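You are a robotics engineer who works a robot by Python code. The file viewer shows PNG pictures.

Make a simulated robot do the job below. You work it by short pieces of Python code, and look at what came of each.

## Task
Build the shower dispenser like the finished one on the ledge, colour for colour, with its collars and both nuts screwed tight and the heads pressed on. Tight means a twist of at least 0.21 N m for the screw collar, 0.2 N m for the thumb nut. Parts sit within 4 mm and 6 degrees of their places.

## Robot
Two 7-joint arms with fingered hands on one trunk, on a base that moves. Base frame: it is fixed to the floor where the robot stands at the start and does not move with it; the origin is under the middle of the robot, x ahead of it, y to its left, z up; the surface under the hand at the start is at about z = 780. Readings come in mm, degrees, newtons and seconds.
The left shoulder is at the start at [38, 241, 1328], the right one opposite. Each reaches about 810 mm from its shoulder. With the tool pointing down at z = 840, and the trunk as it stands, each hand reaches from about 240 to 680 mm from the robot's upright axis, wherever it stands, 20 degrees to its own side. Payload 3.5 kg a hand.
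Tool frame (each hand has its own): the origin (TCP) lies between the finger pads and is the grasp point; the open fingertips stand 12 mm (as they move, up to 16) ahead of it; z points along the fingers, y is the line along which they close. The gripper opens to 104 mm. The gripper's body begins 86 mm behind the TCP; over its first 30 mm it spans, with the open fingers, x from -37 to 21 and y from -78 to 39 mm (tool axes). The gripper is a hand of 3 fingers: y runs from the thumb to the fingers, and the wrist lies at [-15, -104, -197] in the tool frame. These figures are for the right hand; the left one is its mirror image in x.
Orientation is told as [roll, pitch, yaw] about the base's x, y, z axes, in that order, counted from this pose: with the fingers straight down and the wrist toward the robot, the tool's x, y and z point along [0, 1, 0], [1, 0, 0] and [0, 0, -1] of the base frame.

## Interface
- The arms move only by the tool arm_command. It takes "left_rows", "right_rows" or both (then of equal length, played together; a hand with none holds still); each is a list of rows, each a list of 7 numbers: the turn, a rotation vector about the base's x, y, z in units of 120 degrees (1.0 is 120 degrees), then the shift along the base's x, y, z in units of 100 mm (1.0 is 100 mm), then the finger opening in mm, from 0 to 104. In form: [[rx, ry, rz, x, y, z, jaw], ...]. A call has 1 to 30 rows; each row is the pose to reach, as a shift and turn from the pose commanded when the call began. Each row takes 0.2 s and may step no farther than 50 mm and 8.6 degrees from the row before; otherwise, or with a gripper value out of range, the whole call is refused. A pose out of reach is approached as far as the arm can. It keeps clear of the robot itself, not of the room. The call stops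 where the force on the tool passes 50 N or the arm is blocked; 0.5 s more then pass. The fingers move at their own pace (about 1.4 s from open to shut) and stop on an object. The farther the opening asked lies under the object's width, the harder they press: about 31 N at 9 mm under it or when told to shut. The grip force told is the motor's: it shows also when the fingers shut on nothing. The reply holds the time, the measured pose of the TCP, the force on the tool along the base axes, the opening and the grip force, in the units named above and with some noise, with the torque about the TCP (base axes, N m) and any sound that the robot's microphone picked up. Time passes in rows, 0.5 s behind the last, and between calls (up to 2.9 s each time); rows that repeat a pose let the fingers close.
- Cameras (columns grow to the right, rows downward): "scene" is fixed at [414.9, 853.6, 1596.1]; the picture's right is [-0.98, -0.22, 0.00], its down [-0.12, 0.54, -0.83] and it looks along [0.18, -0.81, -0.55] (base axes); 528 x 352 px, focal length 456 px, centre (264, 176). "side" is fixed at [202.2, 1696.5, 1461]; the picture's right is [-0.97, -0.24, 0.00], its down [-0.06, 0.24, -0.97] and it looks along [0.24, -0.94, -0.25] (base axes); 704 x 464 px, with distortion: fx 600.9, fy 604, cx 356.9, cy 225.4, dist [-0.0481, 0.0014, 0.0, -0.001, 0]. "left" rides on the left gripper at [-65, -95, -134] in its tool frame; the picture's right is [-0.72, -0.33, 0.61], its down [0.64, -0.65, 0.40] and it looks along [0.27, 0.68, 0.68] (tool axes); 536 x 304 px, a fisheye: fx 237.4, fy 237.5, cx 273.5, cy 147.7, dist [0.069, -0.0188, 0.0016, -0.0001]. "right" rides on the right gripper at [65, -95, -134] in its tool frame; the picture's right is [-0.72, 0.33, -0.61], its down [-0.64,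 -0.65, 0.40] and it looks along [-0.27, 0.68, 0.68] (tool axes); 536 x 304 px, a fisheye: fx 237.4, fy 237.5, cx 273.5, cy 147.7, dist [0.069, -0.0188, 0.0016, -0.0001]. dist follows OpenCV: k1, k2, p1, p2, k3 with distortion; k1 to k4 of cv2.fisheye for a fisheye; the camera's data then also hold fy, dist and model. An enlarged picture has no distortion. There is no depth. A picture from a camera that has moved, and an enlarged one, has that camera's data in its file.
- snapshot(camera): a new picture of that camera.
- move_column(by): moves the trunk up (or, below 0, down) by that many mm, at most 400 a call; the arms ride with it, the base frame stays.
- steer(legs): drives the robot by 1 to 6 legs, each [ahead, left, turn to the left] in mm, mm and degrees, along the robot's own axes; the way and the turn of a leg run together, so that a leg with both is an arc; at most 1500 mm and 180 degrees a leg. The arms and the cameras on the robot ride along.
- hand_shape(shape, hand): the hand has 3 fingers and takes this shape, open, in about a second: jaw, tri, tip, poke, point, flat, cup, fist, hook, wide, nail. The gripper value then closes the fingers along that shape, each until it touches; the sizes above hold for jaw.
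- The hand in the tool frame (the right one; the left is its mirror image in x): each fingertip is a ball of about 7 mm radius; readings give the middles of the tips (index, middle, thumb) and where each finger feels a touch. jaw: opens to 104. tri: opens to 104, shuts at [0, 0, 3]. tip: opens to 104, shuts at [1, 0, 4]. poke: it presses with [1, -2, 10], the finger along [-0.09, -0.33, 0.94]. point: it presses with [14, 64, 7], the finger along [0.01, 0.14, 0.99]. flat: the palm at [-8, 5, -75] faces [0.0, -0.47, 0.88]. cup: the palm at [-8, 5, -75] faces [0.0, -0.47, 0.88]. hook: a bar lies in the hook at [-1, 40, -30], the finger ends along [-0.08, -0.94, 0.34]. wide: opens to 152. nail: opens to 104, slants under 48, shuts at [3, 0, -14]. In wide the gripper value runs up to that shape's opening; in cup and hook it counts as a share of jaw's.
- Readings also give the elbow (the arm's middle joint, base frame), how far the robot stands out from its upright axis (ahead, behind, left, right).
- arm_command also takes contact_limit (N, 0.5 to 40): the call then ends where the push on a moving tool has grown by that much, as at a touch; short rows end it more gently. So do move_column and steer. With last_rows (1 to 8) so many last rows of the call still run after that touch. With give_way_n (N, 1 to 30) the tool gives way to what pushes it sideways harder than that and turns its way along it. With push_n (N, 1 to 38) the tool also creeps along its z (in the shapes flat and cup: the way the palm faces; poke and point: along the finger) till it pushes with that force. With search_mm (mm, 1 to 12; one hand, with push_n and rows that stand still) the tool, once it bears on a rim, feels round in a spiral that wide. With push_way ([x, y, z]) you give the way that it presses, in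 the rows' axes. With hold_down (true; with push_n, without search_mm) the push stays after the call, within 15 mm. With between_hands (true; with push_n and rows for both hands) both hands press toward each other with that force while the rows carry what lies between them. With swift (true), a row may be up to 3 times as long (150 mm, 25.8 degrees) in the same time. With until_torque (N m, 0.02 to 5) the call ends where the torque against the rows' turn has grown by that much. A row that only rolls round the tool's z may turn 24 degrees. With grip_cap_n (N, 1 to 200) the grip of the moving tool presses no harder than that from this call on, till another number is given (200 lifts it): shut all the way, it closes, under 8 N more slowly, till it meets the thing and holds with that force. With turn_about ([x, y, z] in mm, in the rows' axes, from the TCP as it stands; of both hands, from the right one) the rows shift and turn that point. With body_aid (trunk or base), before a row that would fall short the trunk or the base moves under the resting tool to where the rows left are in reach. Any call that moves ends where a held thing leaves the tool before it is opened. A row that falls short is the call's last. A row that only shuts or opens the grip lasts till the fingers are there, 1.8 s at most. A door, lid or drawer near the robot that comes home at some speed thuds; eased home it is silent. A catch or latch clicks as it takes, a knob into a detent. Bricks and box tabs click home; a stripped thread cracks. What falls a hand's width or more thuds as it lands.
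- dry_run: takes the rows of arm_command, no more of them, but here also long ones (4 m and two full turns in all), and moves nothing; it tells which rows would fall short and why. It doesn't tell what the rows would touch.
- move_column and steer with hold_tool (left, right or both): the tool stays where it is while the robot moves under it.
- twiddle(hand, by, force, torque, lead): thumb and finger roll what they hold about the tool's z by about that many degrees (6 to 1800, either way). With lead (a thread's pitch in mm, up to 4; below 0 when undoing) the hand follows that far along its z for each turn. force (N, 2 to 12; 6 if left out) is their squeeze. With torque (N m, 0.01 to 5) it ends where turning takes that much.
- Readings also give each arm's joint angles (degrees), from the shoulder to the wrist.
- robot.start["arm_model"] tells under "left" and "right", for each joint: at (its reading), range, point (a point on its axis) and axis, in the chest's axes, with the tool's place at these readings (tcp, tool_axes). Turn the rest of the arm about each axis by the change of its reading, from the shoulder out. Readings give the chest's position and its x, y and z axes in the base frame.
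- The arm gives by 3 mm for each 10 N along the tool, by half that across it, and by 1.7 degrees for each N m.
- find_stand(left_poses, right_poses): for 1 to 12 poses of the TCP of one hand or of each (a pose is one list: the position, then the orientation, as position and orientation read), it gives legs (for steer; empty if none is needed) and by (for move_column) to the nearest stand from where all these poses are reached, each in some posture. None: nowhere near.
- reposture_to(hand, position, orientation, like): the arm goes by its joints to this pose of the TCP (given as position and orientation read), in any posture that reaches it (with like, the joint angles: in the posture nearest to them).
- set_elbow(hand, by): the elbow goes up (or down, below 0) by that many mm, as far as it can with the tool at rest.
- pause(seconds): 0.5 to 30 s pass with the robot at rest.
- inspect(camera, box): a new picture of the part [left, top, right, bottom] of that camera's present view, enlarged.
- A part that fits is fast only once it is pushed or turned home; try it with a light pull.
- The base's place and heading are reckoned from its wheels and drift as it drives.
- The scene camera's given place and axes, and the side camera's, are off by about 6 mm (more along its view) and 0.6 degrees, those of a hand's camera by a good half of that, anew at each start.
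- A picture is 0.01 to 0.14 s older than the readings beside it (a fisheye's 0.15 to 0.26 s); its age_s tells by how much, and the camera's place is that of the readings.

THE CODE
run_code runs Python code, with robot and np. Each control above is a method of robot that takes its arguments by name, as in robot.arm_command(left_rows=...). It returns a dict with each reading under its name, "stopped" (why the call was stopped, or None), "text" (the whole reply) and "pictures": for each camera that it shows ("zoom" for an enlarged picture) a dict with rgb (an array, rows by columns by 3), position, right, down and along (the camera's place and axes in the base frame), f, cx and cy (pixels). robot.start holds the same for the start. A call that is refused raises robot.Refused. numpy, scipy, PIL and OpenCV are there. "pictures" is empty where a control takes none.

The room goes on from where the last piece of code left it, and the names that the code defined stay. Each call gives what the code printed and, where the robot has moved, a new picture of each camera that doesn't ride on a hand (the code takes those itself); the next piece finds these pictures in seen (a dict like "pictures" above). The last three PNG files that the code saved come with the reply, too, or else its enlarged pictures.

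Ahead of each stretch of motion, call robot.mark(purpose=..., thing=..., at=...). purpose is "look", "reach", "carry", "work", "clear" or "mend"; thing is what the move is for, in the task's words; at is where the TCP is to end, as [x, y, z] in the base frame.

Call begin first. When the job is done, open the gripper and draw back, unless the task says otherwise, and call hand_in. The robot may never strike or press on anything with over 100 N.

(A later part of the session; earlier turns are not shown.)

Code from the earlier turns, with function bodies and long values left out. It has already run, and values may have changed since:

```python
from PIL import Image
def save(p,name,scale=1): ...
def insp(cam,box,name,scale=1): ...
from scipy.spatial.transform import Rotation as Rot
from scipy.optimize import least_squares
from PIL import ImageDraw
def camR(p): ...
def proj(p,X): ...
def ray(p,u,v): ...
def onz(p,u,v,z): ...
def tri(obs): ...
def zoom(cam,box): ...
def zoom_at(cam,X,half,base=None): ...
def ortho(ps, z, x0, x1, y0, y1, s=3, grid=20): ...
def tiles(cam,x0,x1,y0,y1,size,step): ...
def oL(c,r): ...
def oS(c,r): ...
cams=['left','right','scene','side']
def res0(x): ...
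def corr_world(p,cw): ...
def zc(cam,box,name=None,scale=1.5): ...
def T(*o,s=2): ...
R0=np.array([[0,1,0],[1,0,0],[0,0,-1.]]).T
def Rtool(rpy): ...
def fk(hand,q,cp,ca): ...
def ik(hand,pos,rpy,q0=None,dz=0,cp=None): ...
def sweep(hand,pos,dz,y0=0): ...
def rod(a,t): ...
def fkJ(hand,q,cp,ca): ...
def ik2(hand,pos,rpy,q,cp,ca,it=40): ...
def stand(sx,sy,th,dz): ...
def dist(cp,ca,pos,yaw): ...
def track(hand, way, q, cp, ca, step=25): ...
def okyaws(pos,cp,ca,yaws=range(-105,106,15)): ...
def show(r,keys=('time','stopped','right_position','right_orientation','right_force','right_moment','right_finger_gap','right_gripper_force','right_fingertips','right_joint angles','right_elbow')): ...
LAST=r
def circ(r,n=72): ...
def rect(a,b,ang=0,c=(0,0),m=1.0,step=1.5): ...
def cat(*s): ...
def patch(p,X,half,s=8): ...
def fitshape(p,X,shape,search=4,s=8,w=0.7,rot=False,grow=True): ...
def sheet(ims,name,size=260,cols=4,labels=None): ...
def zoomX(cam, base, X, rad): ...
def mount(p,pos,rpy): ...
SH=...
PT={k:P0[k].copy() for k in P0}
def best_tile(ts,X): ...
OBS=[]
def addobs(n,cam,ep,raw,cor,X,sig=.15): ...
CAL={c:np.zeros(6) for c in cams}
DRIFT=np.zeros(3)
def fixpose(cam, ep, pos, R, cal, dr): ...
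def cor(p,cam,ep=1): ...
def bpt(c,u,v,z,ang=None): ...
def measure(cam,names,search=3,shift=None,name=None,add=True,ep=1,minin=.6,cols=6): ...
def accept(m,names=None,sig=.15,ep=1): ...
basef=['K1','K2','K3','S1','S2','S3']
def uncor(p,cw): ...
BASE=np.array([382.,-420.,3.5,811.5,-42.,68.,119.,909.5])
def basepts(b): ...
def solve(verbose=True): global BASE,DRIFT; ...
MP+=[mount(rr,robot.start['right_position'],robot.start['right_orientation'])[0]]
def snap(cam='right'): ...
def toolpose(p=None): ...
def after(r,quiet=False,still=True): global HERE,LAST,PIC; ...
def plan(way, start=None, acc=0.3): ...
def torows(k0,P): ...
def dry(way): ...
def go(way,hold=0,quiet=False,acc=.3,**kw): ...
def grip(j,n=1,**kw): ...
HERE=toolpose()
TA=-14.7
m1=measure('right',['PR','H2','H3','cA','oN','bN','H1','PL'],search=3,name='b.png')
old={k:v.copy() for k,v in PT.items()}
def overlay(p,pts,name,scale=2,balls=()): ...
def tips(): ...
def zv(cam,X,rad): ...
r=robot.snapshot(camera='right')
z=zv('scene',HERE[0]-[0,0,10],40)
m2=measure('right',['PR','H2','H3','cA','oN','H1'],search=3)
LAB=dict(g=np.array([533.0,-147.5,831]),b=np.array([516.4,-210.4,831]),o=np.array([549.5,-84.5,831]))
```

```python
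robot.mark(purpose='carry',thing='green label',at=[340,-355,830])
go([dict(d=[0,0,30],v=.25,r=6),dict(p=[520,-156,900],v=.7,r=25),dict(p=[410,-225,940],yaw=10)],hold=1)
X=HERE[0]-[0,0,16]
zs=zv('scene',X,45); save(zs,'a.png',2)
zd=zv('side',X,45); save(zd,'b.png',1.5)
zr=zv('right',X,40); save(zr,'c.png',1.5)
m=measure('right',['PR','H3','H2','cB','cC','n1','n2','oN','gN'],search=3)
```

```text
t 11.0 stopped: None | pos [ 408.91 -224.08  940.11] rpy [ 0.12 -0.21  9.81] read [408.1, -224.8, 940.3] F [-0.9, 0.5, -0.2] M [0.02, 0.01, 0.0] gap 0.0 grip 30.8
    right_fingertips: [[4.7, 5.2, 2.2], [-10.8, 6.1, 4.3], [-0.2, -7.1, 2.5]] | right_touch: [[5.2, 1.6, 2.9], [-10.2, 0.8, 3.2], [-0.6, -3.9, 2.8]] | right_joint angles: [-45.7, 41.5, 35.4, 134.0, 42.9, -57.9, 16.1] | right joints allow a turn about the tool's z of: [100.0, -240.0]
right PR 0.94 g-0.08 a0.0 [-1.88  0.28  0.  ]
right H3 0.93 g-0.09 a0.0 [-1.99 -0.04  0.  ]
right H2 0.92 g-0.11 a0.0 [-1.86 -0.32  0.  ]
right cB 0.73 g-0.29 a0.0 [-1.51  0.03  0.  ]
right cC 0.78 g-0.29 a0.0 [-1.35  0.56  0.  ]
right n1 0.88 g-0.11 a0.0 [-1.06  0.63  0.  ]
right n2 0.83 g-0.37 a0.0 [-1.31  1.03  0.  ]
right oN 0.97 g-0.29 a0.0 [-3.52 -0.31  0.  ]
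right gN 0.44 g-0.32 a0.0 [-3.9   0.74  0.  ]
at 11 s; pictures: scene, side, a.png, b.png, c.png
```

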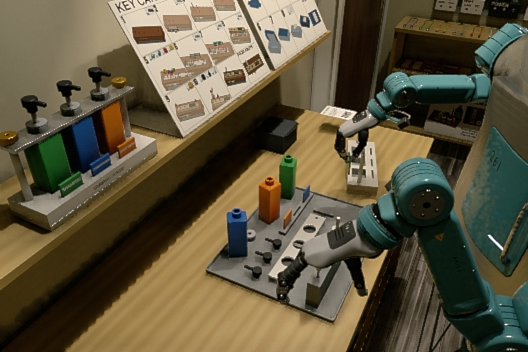

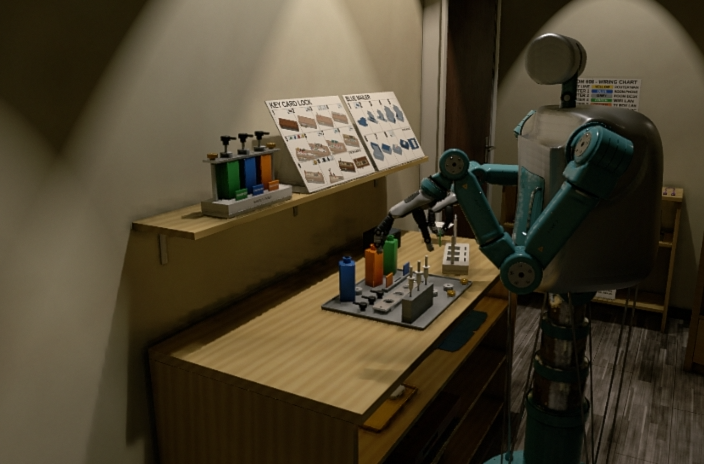

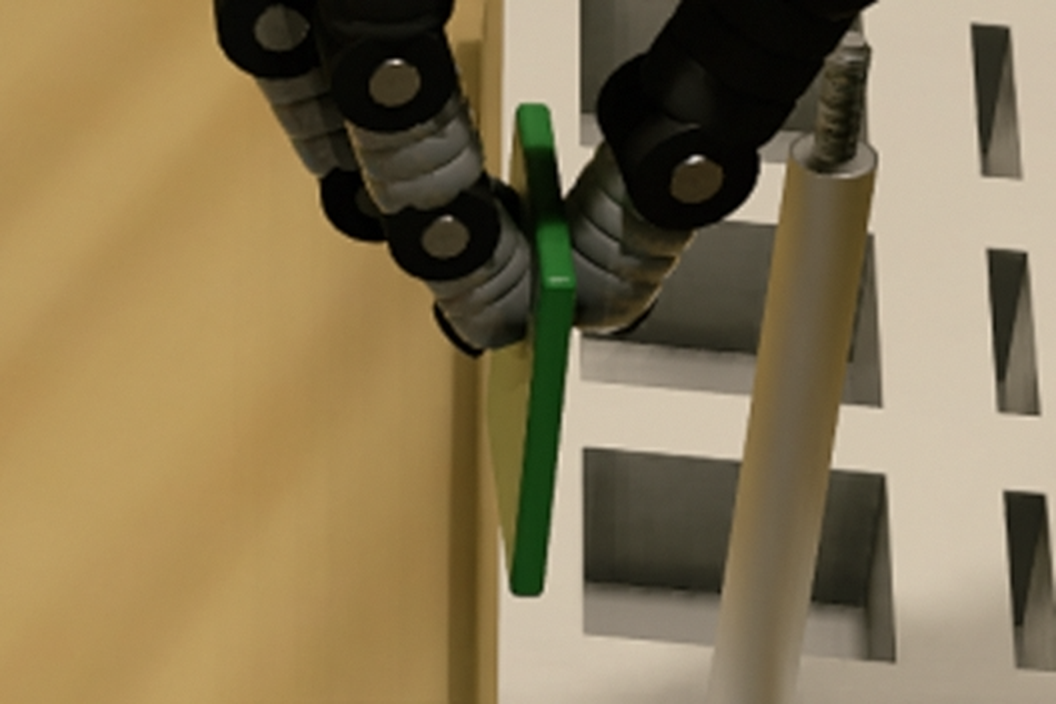

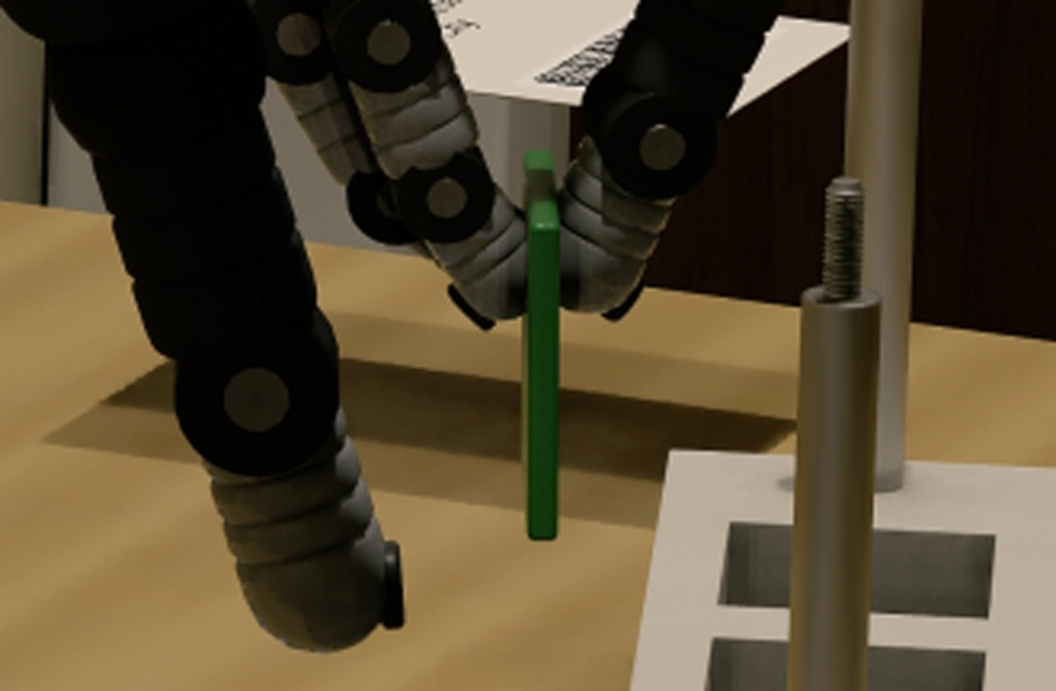

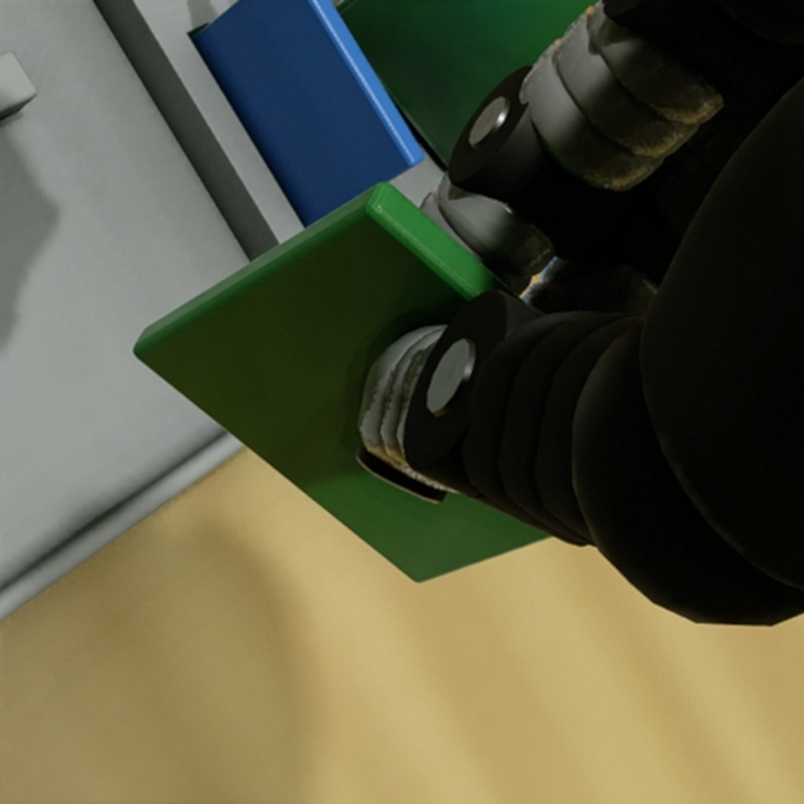

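```python
accept(m,['PR','H3','H2','cB','cC','n1','n2','oN']); solve()
z=zv('scene',HERE[0]+[0,10,-5],20); im=np.asarray(z['rgb']).astype(float); im=(255*(im/255)**.6).astype(np.uint8)
Image.fromarray(im[:,200:330]).resize((130*8,352*3),Image.BICUBIC).save('a.png')
X=HERE[0]-[0,0,16]; zs=zv('scene',X,45); zd=zv('side',X,45); zr=zv('right',X,40)
def intool(X): return (np.asarray(X)-HERE[0])@HERE[2]
for nm,o in dict(top_near=[(zs,560/2,283/2),(zd,544/1.5,224/1.5),(zr,379/1.5,193/1.5)],top_far=[(zs,534/2,105/2),(zd,538/1.5,153/1.5)],bot_near=[(zs,526/2,595/2),(zd,542/1.5,539/1.5)]).items():
    X,r_=tri(o); print(nm,intool(X),r_)
```

```text
right [-1.32 -0.27 -4.71  0.02  0.18  0.41] +- [1.2  0.98 1.3  0.07 0.09 0.07]
drift [-1.05 -1.25  0.03] base [ 376.41 -419.9     3.32  814.73  -41.86   67.94  119.    912.73] +- [0.8  0.75 0.12 1.91 0.16 0.14 0.3  2.16]
rms 0.11 [('n2', 'side', 0.33), ('n1', 'right', 0.3), ('n2', 'right', 0.29), ('bN', 'right', 0.24), ('S3', 'side', 0.22), ('S2', 'side', 0.2)]
view dev [0.32 0.21 0.15 0.04 0.02 0.01]
top_near [20.34 -0.59 -6.57] [0.8 0.7 0.6]
top_far [-24.34  -2.2   -5.88] [0.6 0.6]
bot_near [20.09 -1.64 40.43] [0.7 0.7]
at 11 s; pictures: a.png
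```

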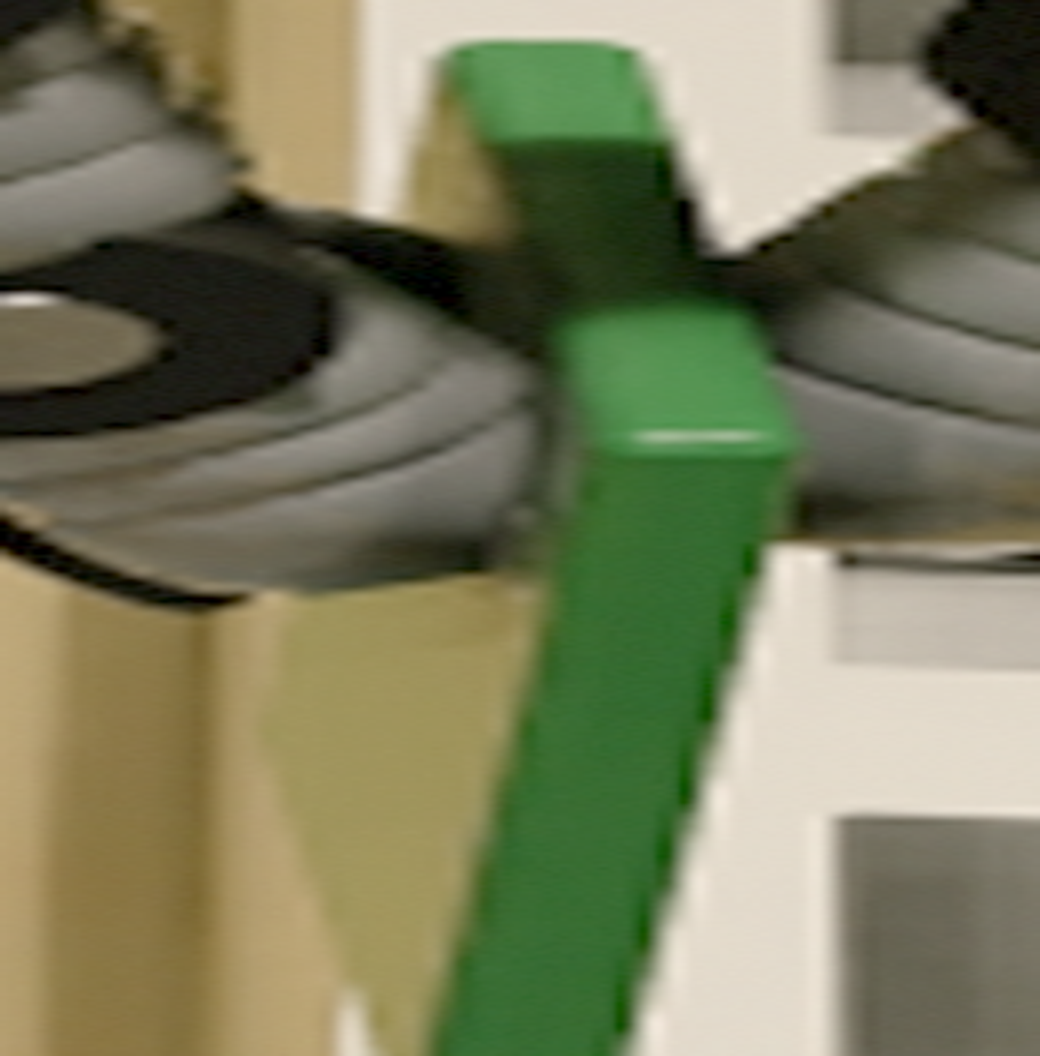

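```python
def frame(xdir,zdir):
    z=np.array(zdir,float); z/=np.linalg.norm(z); x=np.array(xdir,float); x-=z*(x@z); x/=np.linalg.norm(x); return np.stack([x,np.cross(z,x),z],1)
def place_pose(o_t,Ro_t,X,yaw):
    # object point o_t and axes Ro_t (tool frame) -> tool pose that puts them at X, upright at this yaw
    R=Rtool([0,0,yaw])@Ro_t.T; rpy=Rot.from_matrix(R@R0.T).as_euler('xyz',degrees=True); rpy[2]+=360*np.round((yaw-rpy[2])/360)
    return np.array(X)-R@o_t,rpy
o_t=np.array([-2.2,-2.4,40.6]); Ro=frame([44.7,1.6,-.4],[-.2,-1.05,47])
p,rpy=place_pose(o_t,Ro,PT['S1']+[0,0,12],BASE[2]-180); print(p,rpy)
way=[dict(p=[385,-275,988],yaw=-55,r=25),dict(p=[p[0],p[1],988],yaw=-140,r=25),dict(p=[p[0],p[1],925],rpy=rpy,r=15),dict(p=p,v=.5)]
dry(way)
cp,ca=np.array(LAST['chest position']),np.array(LAST['chest axes']); q=LAST['right_joint angles']
for k in plan(way)[1][::3]:
    q,e,pts=ik2('right',k[:3],k[3:6],q,cp,ca); print(k[:6].round(0),round(e),q.round(0),pts[3].round(0))
```

```text
[ 329.38 -356.66  867.38] [   0.24   -1.28 -174.65]
27 rows; right hand would fall short: row 7, 8, 9, 10 (row 7: joint 4 at its end (1 is at the shoulder); short by 4.0 mm and 3.0 degrees; another posture of the arm reaches the last pose; with body_aid the robot looks for a place from which the rows are in reach)
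right fingertips at the last pose, as now bent (base frame): [[322.0, -362.0, 864.0], [320.0, -346.0, 863.0], [335.0, -356.0, 865.0]]
[ 408. -225.  941.    0.   -0.    8.] 0 [-45.  41.  35. 134.  42. -59.  18.] [  41. -344. 1133.]
[ 401. -240.  955.    0.   -0.  -11.] 0 [-41.  34.  35. 140.  29. -72.  34.] [  33. -321. 1107.]
[ 392. -260.  974.    0.   -0.  -35.] 10 [-31.  32.  33. 142.  18. -92.  52.] [  58. -302. 1076.]
[ 381. -280.  986.    0.   -0.  -60.] 8 [ -22.   31.   29.  142.    7. -113.   67.] [  92. -289. 1057.]
[ 366. -304.  988.    0.    0.  -85.] 0 [   6.   -2.   41.  140.  -37. -113.   35.] [ 163. -104.  992.]
[ 349. -327.  988.    0.    0. -109.] 0 [  17.   -5.   48.  132.  -55. -113.   42.] [ 215.  -78. 1003.]
[ 335. -349.  984.    0.   -0. -134.] 0 [  28.   -4.   57.  123.  -68. -113.   54.] [ 265.  -73. 1023.]
[ 329. -357.  954.    0.   -1. -158.] 0 [  36.   -2.   67.  110.  -76. -113.   75.] [ 301.  -75. 1044.]
[ 329. -357.  899.    0.   -1. -175.] 0 [  38.    0.   75.   97.  -74. -112.   96.] [ 309.  -85. 1048.]
at 11 s; pictures: scene, side
```

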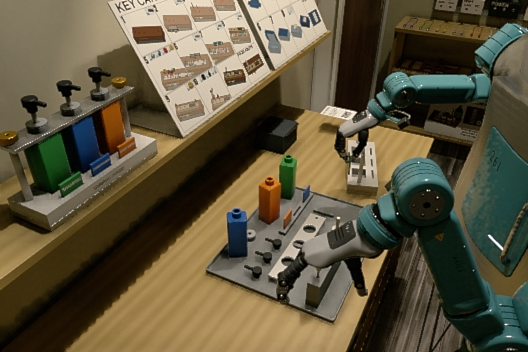

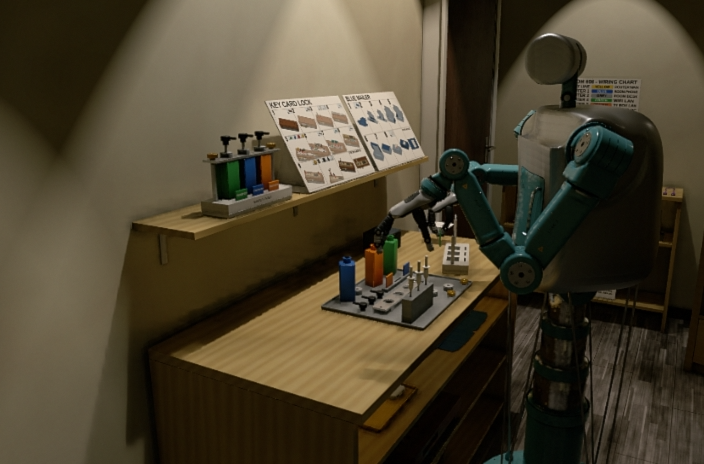

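```python
way=[dict(p=[440,-310,975],yaw=-50,r=40),dict(p=[385,-380,975],yaw=-115,r=30),dict(p=[p[0],p[1],935],rpy=[rpy[0],rpy[1],rpy[2]+8],r=15),dict(p=p,rpy=rpy,v=.5)]
k0,P=plan(way); t_=robot.dry_run(right_rows=torows(k0,P)[:30])['text']; print(len(P),t_)
if 'every row' in t_:
    go(way,hold=1)
    X=HERE[0]-[0,0,30]
    zs=zv('scene',X,45); save(zs,'a.png',2)
    zd=zv('side',X,45); save(zd,'b.png',1.5)
    save(PIC,'c.png',2)
```

```text
27 every row is in reach
right fingertips at the last pose, as now bent (base frame): [[322.0, -362.0, 864.0], [320.0, -346.0, 863.0], [335.0, -356.0, 865.0]]
t 17.3 stopped: None | pos [ 327.08 -358.65  866.9 ] rpy [   0.29   -1.23 -174.4 ] read [327.4, -356.3, 866.5] F [0.3, -0.1, -0.3] M [-0.02, 0.0, 0.01] gap 0.0 grip 31.0
    right_fingertips: [[5.3, 5.4, 4.1], [-11.1, 4.8, 4.7], [-0.2, -7.1, 2.5]] | right_touch: [[5.7, 3.2, 3.1], [-9.7, 1.6, 4.4], [-0.1, -2.2, 3.1]] | right_joint angles: [41.8, -1.7, 82.0, 92.7, -75.9, -103.5, 98.5] | right joints allow a turn about the tool's z of: [110.0, -40.0]
at 17 s; pictures: scene, side, a.png, b.png, c.png
```

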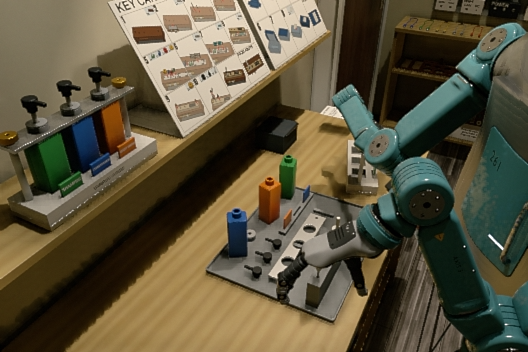

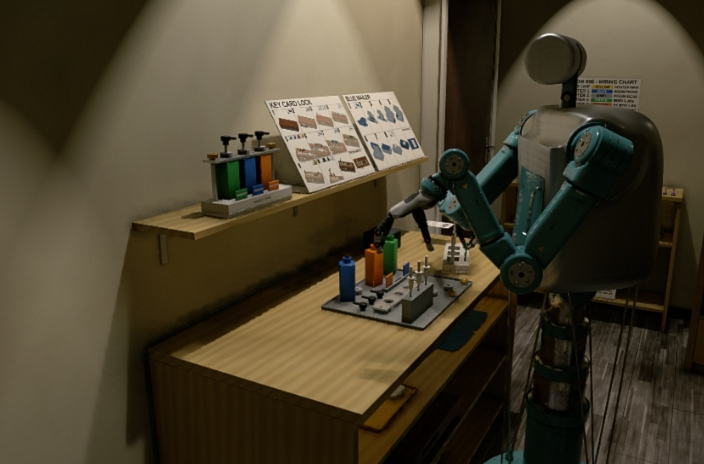

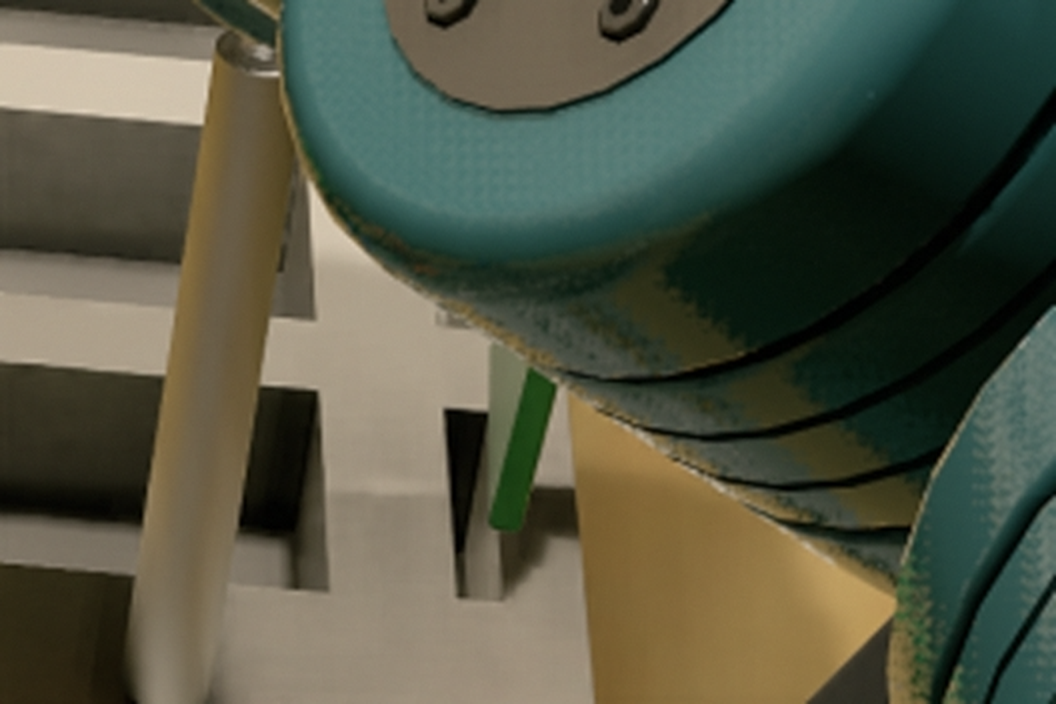

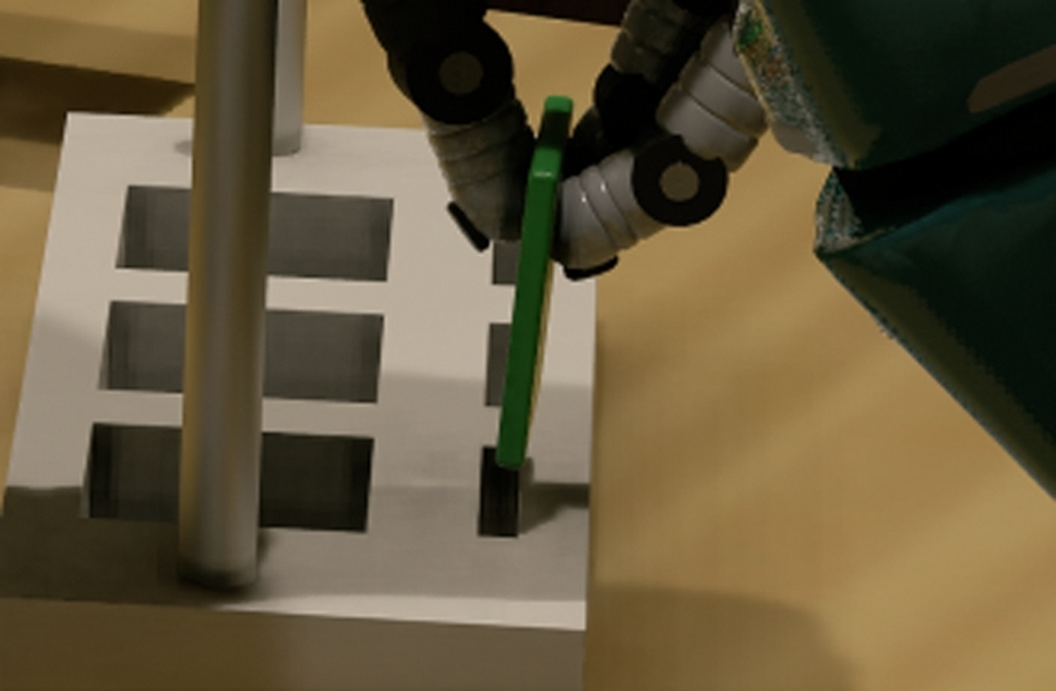

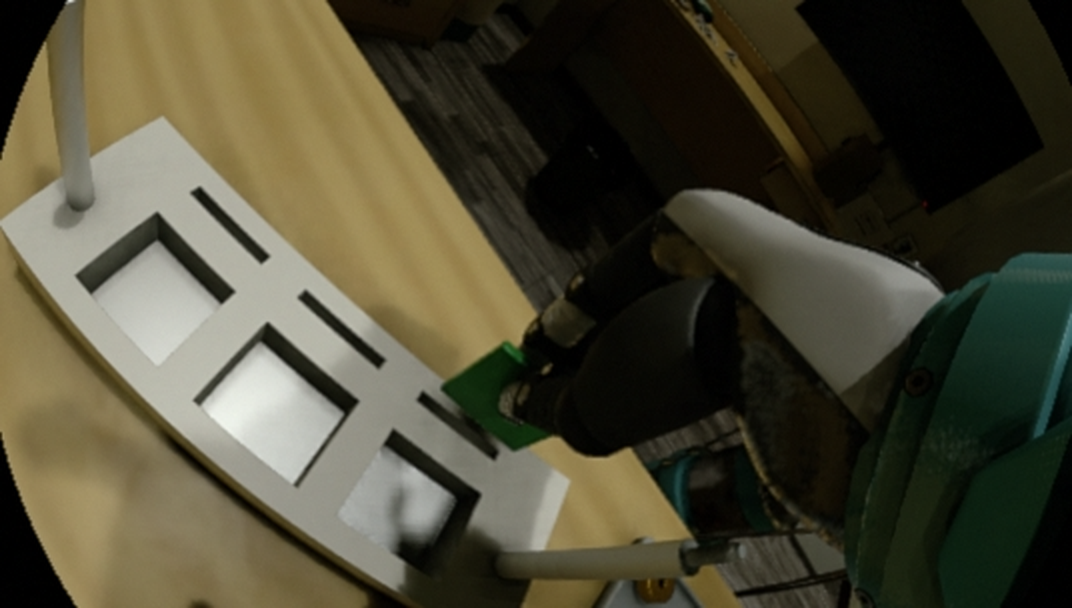

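```python
m=measure('right',basef,search=5,name='a.png'); accept(m); solve()
X=HERE[0]-[0,0,30]; zs=zv('scene',X,45); zd=zv('side',X,45); zr=zv('right',X,42); save(zr,'b.png',2)
HERE=toolpose(); print(HERE[:2],np.mean(MP,0),np.std(MP,0),len(MP))
```

```text
right K1 0.88 g-0.26 a-0.2 [ 3.5  -5.24  0.  ]
right K2 1.00 g-0.15 a-0.2 [ 3.16 -4.62  0.  ]
right K3 0.98 g-0.09 a-0.2 [ 2.84 -4.25  0.  ]
right S1 0.86 g0.09 a-0.4 [ 3.83 -4.84  0.  ]
right S2 0.94 g0.05 a-0.3 [ 3.42 -4.6   0.  ]
right S3 1.00 g0.04 a-0.3 [ 2.98 -4.1   0.  ]
right [ 0.29  0.08 -2.78 -0.02  0.09  0.28] +- [1.   0.74 1.13 0.07 0.08 0.06]
drift [-0.48 -1.41  0.04] base [ 377.78 -422.66    3.25  813.2   -41.83   67.89  119.    911.2 ] +- [0.31 0.25 0.1  1.66 0.12 0.12 0.3  1.94]
rms 0.14 [('bN', 'right', 0.38), ('n1', 'right', 0.37), ('n2', 'side', 0.34), ('n2', 'right', 0.31), ('S3', 'side', 0.27), ('PR', 'scene', 0.26)]
view dev [0.6  0.31 0.33 0.04 0.02 0.01]
(array([ 327.08, -358.65,  866.9 ]), array([   0.29,   -1.23, -174.4 ])) [  64.12  -95.45 -133.86] [1.15 0.59 0.84] 8
at 17 s; pictures: a.png, b.png
```

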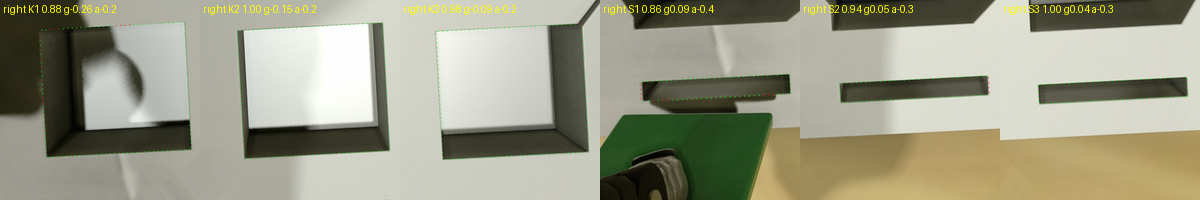

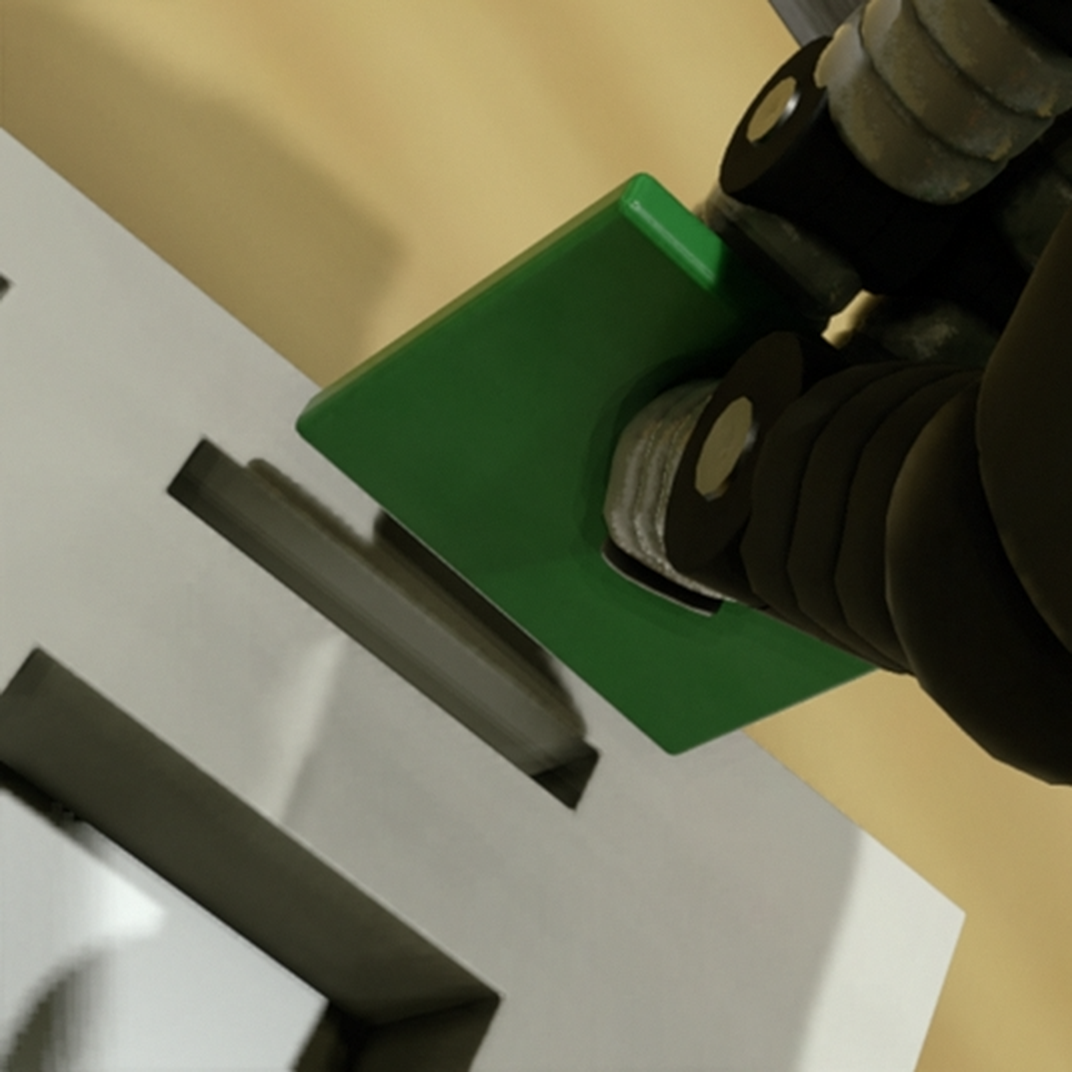

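```python
import inspect as _insp
VIEW={}
def cor(p,cam,ep=1):
    cal=CAL[cam]+VIEW.get((cam,)+tuple(np.round(np.array(p['position'],float),2)),0)
    q=dict(p); q['position'],Q=fixpose(cam,ep,np.array(p['position'],float),camR(p),cal,DRIFT)
    for k in('right','down','along'): q[k]=Q@np.asarray(p[k])
    return q
def solve(verbose=True,vs=(.6,.06)):
    global DRIFT,BASE
    bn=set(basepts(BASE)); fn=sorted({o['n'] for o in OBS}-bn)
    keys=sorted({(o['cam'],)+tuple(np.round(o['pos'],2)) for o in OBS if o['cam'] in('left','right')})
    grp={}
    for o in OBS: grp.setdefault((o['cam'],o['ep'])+tuple(np.round(o['pos'],2)),[]).append(o)
    G={k:(np.array([o['d'] for o in v]),np.array([o['sig'] for o in v])[:,None],[o['n'] for o in v]) for k,v in grp.items()}
    x0=np.concatenate([CAL[c] for c in cams]+[DRIFT,BASE]+[PT[n] for n in fn]+[VIEW.get(k,np.zeros(6)) for k in keys]); nf=35+3*len(fn)
    def f(x,full=False):
        pts=basepts(x[27:35]); pts.update({n:x[35+3*i:38+3*i] for i,n in enumerate(fn)}); r=[]; info=[]
        for k,os_ in grp.items():
            c=k[0]; cal=x[6*cams.index(c):][:6]
            if c in('left','right'): cal=cal+x[nf+6*keys.index((c,)+k[2:]):][:6]
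            p,Q=fixpose(c,k[1],os_[0]['pos'],os_[0]['R'],cal,x[24:27])
            e=np.cross(np.array([pts[n] for n in G[k][2]])-p,G[k][0]@Q.T); r.append((e/G[k][1]).ravel())
            if full: info+=[(o['n'],c,round(float(np.linalg.norm(v)),2)) for o,v in zip(os_,e)]
        if full: return info
        for i in range(4): r+=[x[i*6:i*6+3]/(2.2 if i<2 else 5),x[i*6+3:i*6+6]/(.25 if i<2 else .45)]
        r+=[x[24:26]/3,x[26:27]/.4,(x[31:35]-[-42,68,119,x[30]+98])/[2,.15,.3,1]]
        r.append((x[35:nf]-x0[35:nf])/20); r.append((x[nf:].reshape(-1,6)/np.repeat(vs,3)).ravel())
        return np.concatenate(r)
    s=least_squares(f,x0,loss='soft_l1',f_scale=2.,x_scale='jac',max_nfev=25); x=s.x
    for i,c in enumerate(cams): CAL[c]=x[6*i:6*i+6].copy()
    for i,k in enumerate(keys): VIEW[k]=x[nf+6*i:][:6].copy()
    DRIFT=x[24:27].copy(); BASE=x[27:35].copy(); PT.update({n:x[35+3*i:38+3*i].copy() for i,n in enumerate(fn)}); PT.update(basepts(BASE))
    for i in '123': SH['K'+i]=rect(44,50,BASE[2]); SH['S'+i]=rect(6,47,BASE[2],m=.7)
    if verbose:
        print('right',CAL['right'],'base',BASE); inf=f(x,True); print('rms',np.sqrt(np.mean([i[2]**2 for i in inf])).round(2),sorted(inf,key=lambda a:-a[2])[:4]); print('view dev',np.abs(x[nf:].reshape(-1,6)).max(0))
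solve(); print(VIEW.values())
X=HERE[0]-[0,0,30]
# same pictures, new correction
def recor(z,cam):
    q=cor(dict(z,**{k:snap(cam)[k] for k in('position','right','down','along')}),cam); return q
zs=recor(zs,'scene'); zd=recor(zd,'side'); zr=recor(zr,'right')
def pnp(obs,X0,Rw0):
    def f(x):
        R=Rot.from_rotvec(np.radians(x[3:])).as_matrix()@Rw0
        return np.concatenate([np.cross(x[:3]+R@np.array(m)-p['position'],ray(p,u,v)) for p,u,v,m in obs]+[x[3:]/200])
    s=least_squares(f,np.r_[X0,0,0,0]); print('res',np.linalg.norm(s.fun[:-3].reshape(-1,3),axis=1))
    return s.x[:3],Rot.from_rotvec(np.radians(s.x[3:])).as_matrix()@Rw0
def rpy_of(R): return Rot.from_matrix(R@R0.T).as_euler('xyz',degrees=True)
w,h=22.2,47.2
Xl,Rl=pnp([(zr,297/2,428/2,[w,-1.7,0]),(zr,675/2,755/2,[-w,-1.7,0]),(zr,624/2,206/2,[w,-1.7,-h]),(zd,543/1.5,173/1.5,[-w,0,-h]),(zd,510/1.5,467/1.5,[-w,0,0]),(zd,559/1.5,97/1.5,[w,0,-h]),(zs,506/2,530/2,[-w,0,0])],X,HERE[2])
print(Xl,rpy_of(Rl),'slot',PT['S1'],BASE[2]-180,'in tool',intool(Xl))
```

```text
right [ 0.16  0.12 -2.98  0.04  0.08  0.24] base [ 377.92 -422.73    3.33  813.29  -41.89   67.95  119.    911.29]
rms 0.1 [('n1', 'right', 0.3), ('bN', 'right', 0.29), ('n2', 'side', 0.29), ('S3', 'side', 0.22)]
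view dev [0.82 0.34 0.56 0.04 0.02 0.06]
dict_values([array([ 0.17,  0.1 , -0.18, -0.01,  0.  , -0.01]), array([ 0.82,  0.34, -0.44,  0.03,  0.02, -0.04]), array([ 0.15, -0.21, -0.09,  0.02, -0.  ,  0.01]), array([ 0.4 , -0.04, -0.23,  0.03, -0.  , -0.06]), array([-0.51, -0.18,  0.45, -0.01,  0.01,  0.03]), array([-0.7 , -0.15,  0.56, -0.03,  0.01,  0.03]), array([-0.12,  0.25, -0.4 , -0.04, -0.02,  0.03])])
res [0.12 0.68 0.62 0.39 0.37 0.63 0.31]
[ 328.31 -355.19  824.98] [  -0.31    4.04 -178.33] slot [ 332.14 -357.33  813.29] -176.66512549339885 in tool [-3.53 -2.46 41.86]
at 17 s; pictures: none, as the robot has not moved
```

```python
o_t=intool(Xl); Ro=HERE[2].T@Rl
p,rpy=place_pose(o_t,Ro,PT['S1']+[0,0,3],BASE[2]-180); print(p,rpy)
go([dict(p=p,rpy=rpy,v=.3)],hold=1)
def rect3(c,a,b,ang): return [bpt(c,u*a/2,v*b/2,c[2],ang) for u,v in((1,1),(1,-1),(-1,-1),(-1,1),(1,1))]
def look_slot(S,names=('a.png','b.png','c.png')):
    X=S+[0,0,12]; out=[]
    for cam,nm,sc in(('right',names[0],2),('side',names[1],1.5),('scene',names[2],2)):
        z=zv(cam,X,36); out.append(z); overlay(z,[],nm,sc)
    return out
zr,zd,zs=look_slot(PT['S1'])
```

```text
[ 333.95 -360.42  858.22] [   0.32   -5.28 -172.74]
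t 18.3 stopped: None | pos [ 334.38 -359.77  859.03] rpy [   0.17   -5.26 -173.01] read [335.0, -357.8, 858.7] F [-0.2, 0.3, -0.5] M [0.0, 0.03, 0.0] gap 0.0 grip 30.9
    right_fingertips: [[5.3, 5.4, 4.1], [-11.1, 4.8, 4.7], [-0.2, -7.1, 2.5]] | right_touch: [[6.2, 2.9, 3.0], [-10.0, 1.4, 3.2], [0.5, -2.7, 2.3]] | right_joint angles: [44.1, -0.7, 83.7, 86.0, -81.2, -100.7, 101.5] | right joints allow a turn about the tool's z of: [100.0, -40.0]
at 18 s; pictures: scene, side, a.png, b.png, c.png
```

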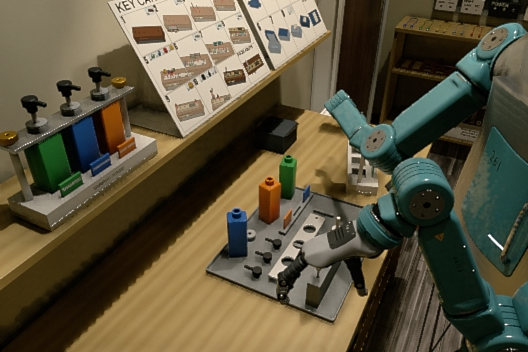

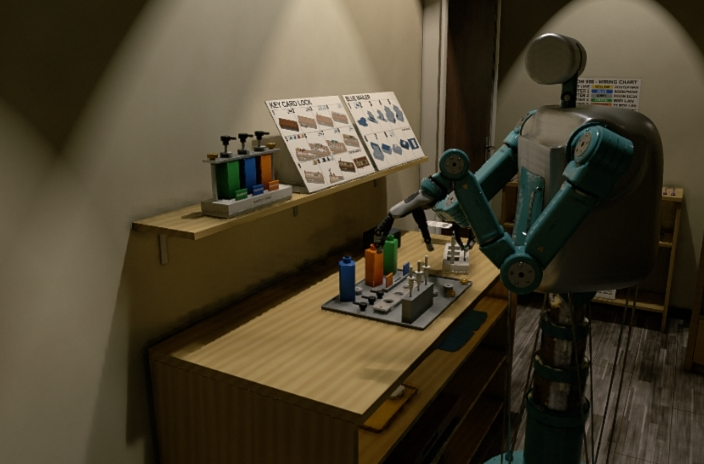

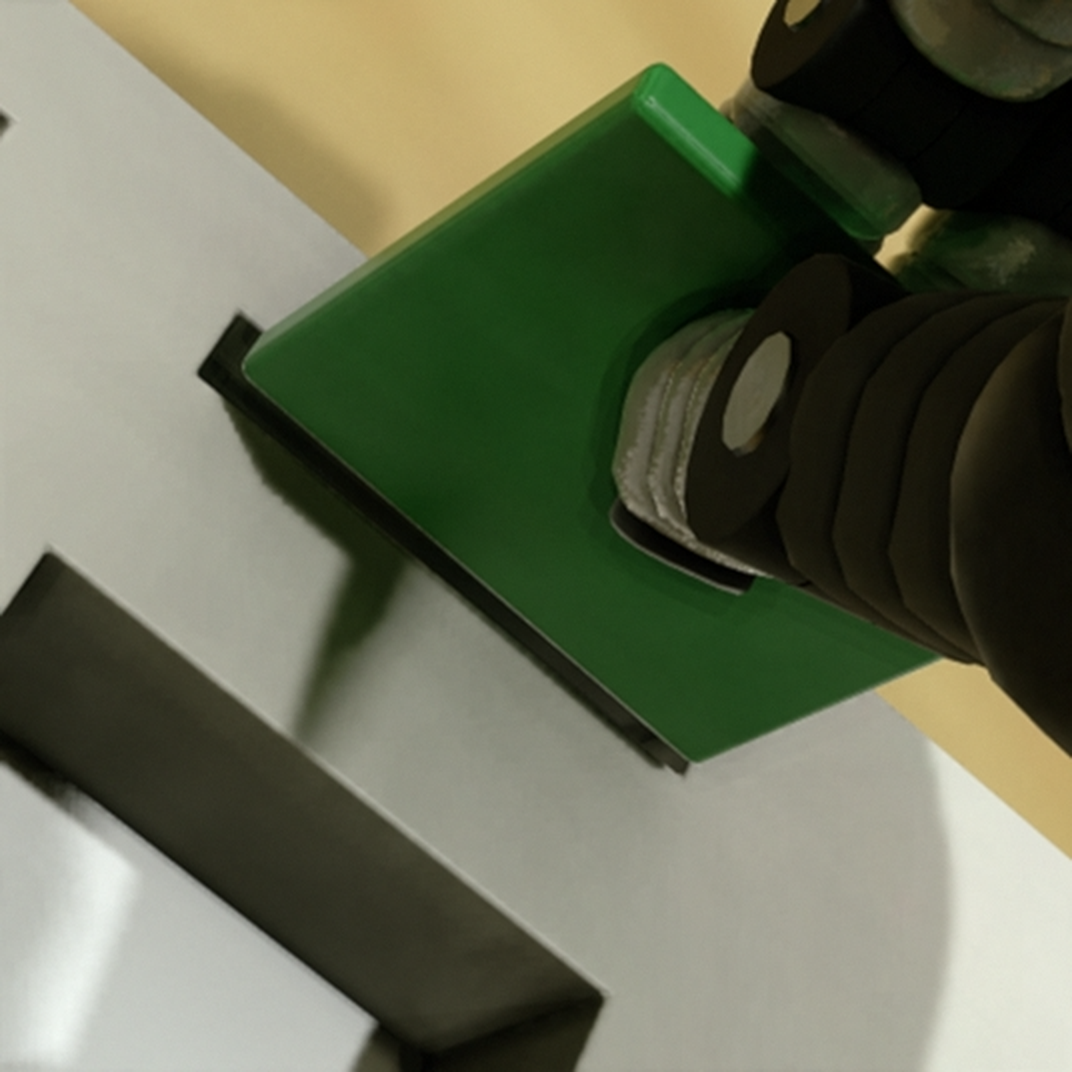

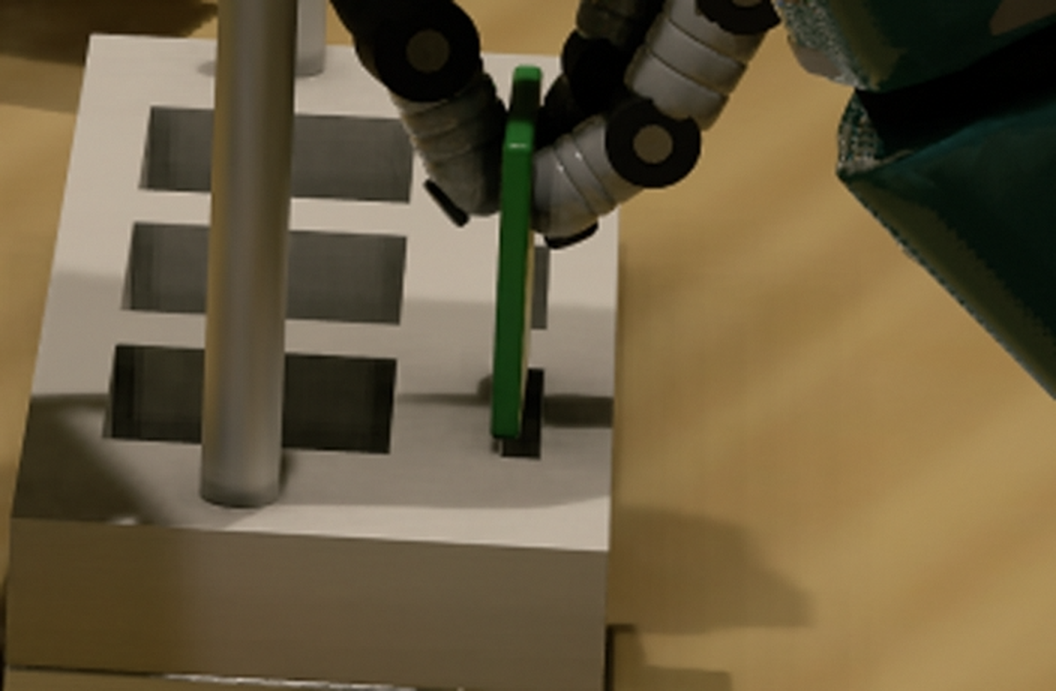

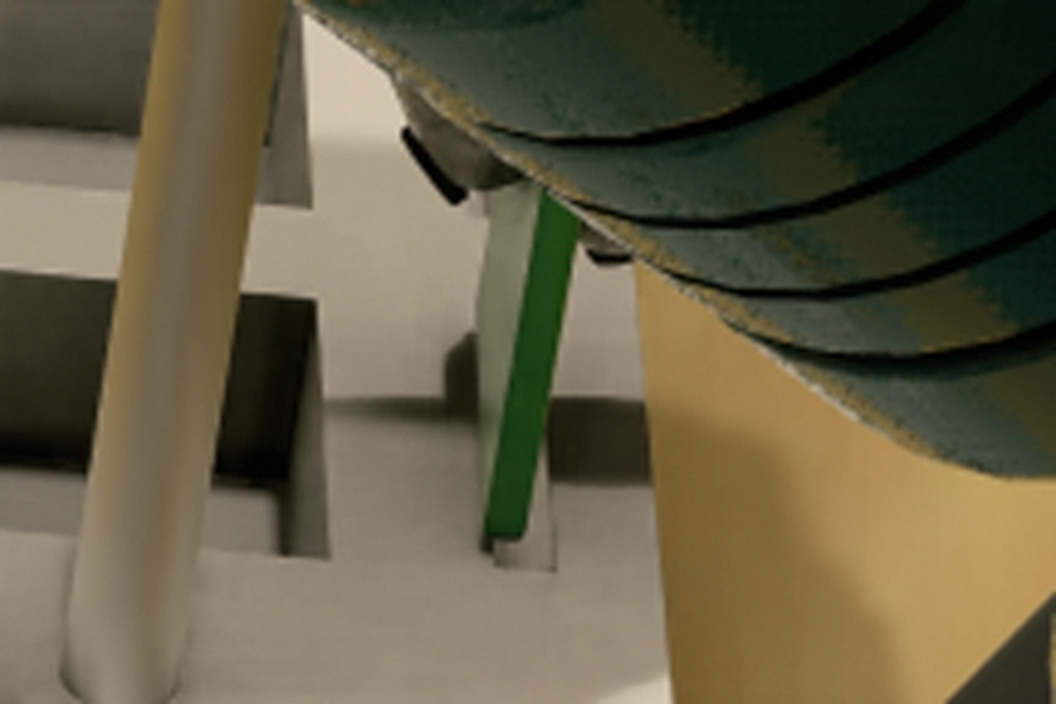

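```python
def localize(m,names=None,vs=(1.0,.12)):
    names=names or [n for n in m if m[n]['inl']>.7]; raw=m[names[0]]['raw']; pos=np.array(raw['position'],float); Rr=camR(raw)
    D=np.array([ray(m[n]['raw'],*proj(m[n]['cor'],m[n]['X'])) for n in names]); X=np.array([PT[n] for n in names])
    def f(x):
        p,Q=fixpose('right',1,pos,Rr,CAL['right']+x,DRIFT); return np.r_[np.cross(X-p,D@Q.T).ravel()/.15,x/np.repeat(vs,3)]
    s=least_squares(f,np.zeros(6),loss='soft_l1'); VIEW[('right',)+tuple(np.round(pos,2))]=s.x
    p0,Q0=fixpose('right',1,pos,Rr,CAL['right'],DRIFT); p1,Q1=fixpose('right',1,pos,Rr,CAL['right']+s.x,DRIFT); Q=Q1@Q0.T
    tp=p1+Q@(HERE[0]-p0); print('true TCP minus told',tp-HERE[0],'turn',Rot.from_matrix(Q).as_rotvec(degrees=True),'res',np.abs(s.fun[:-6]).max()*.15)
    return tp,Q@HERE[2]
m=measure('right',['K1','K2','K3','S2','S3'],search=3); localize(m); zr=recor(zr,'right')
w,h=22.2,47.6
Xl,Rl=pnp([(zr,243/2,370/2,[w,-1.7,0]),(zr,693/2,765/2,[-w,-1.7,0]),(zr,637/2,100/2,[w,-1.7,-h]),(zd,517/1.5,145/1.5,[-w,0,-h]),(zd,505/1.5,437/1.5,[-w,0,0]),(zd,528/1.5,67/1.5,[w,0,-h]),(zs,503/2,540/2,[-w,0,0])],PT['S1'],HERE[2])
print(Xl,rpy_of(Rl),'slot',PT['S1'],BASE[2]-180,'in tool',intool(Xl))
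print(proj(zd,np.array(rect3(PT['S1'],6,47,BASE[2])))*1.5)
```

```text
right K1 0.95 g0.04 a0.0 [-0.06 -0.29  0.  ]
right K2 0.99 g0.07 a0.1 [ 0.03 -0.37  0.  ]
right K3 0.87 g0.07 a0.1 [ 0.1  -0.37  0.  ]
right S2 1.00 g0.09 a0.1 [-0.24 -0.41  0.  ]
right S3 1.00 g0.07 a0.1 [-0.17 -0.56  0.  ]
true TCP minus told [-0.08  0.33 -0.26] turn [ 0.02 -0.04 -0.03] res 0.09671779287860716
res [0.26 0.43 0.17 0.32 0.32 0.61 0.4 ]
[ 333.57 -356.68  816.25] [   0.08   -0.54 -178.47] slot [ 332.14 -357.33  813.29] -176.66512549339885 in tool [-3.29 -3.49 42.63]
[[499.47 458.23]
 [505.06 367.95]
 [543.69 370.03]
 [538.92 460.4 ]
 [499.47 458.23]]
at 18 s; pictures: 285_zoom.png, 286_zoom.png, 287_zoom.png
```

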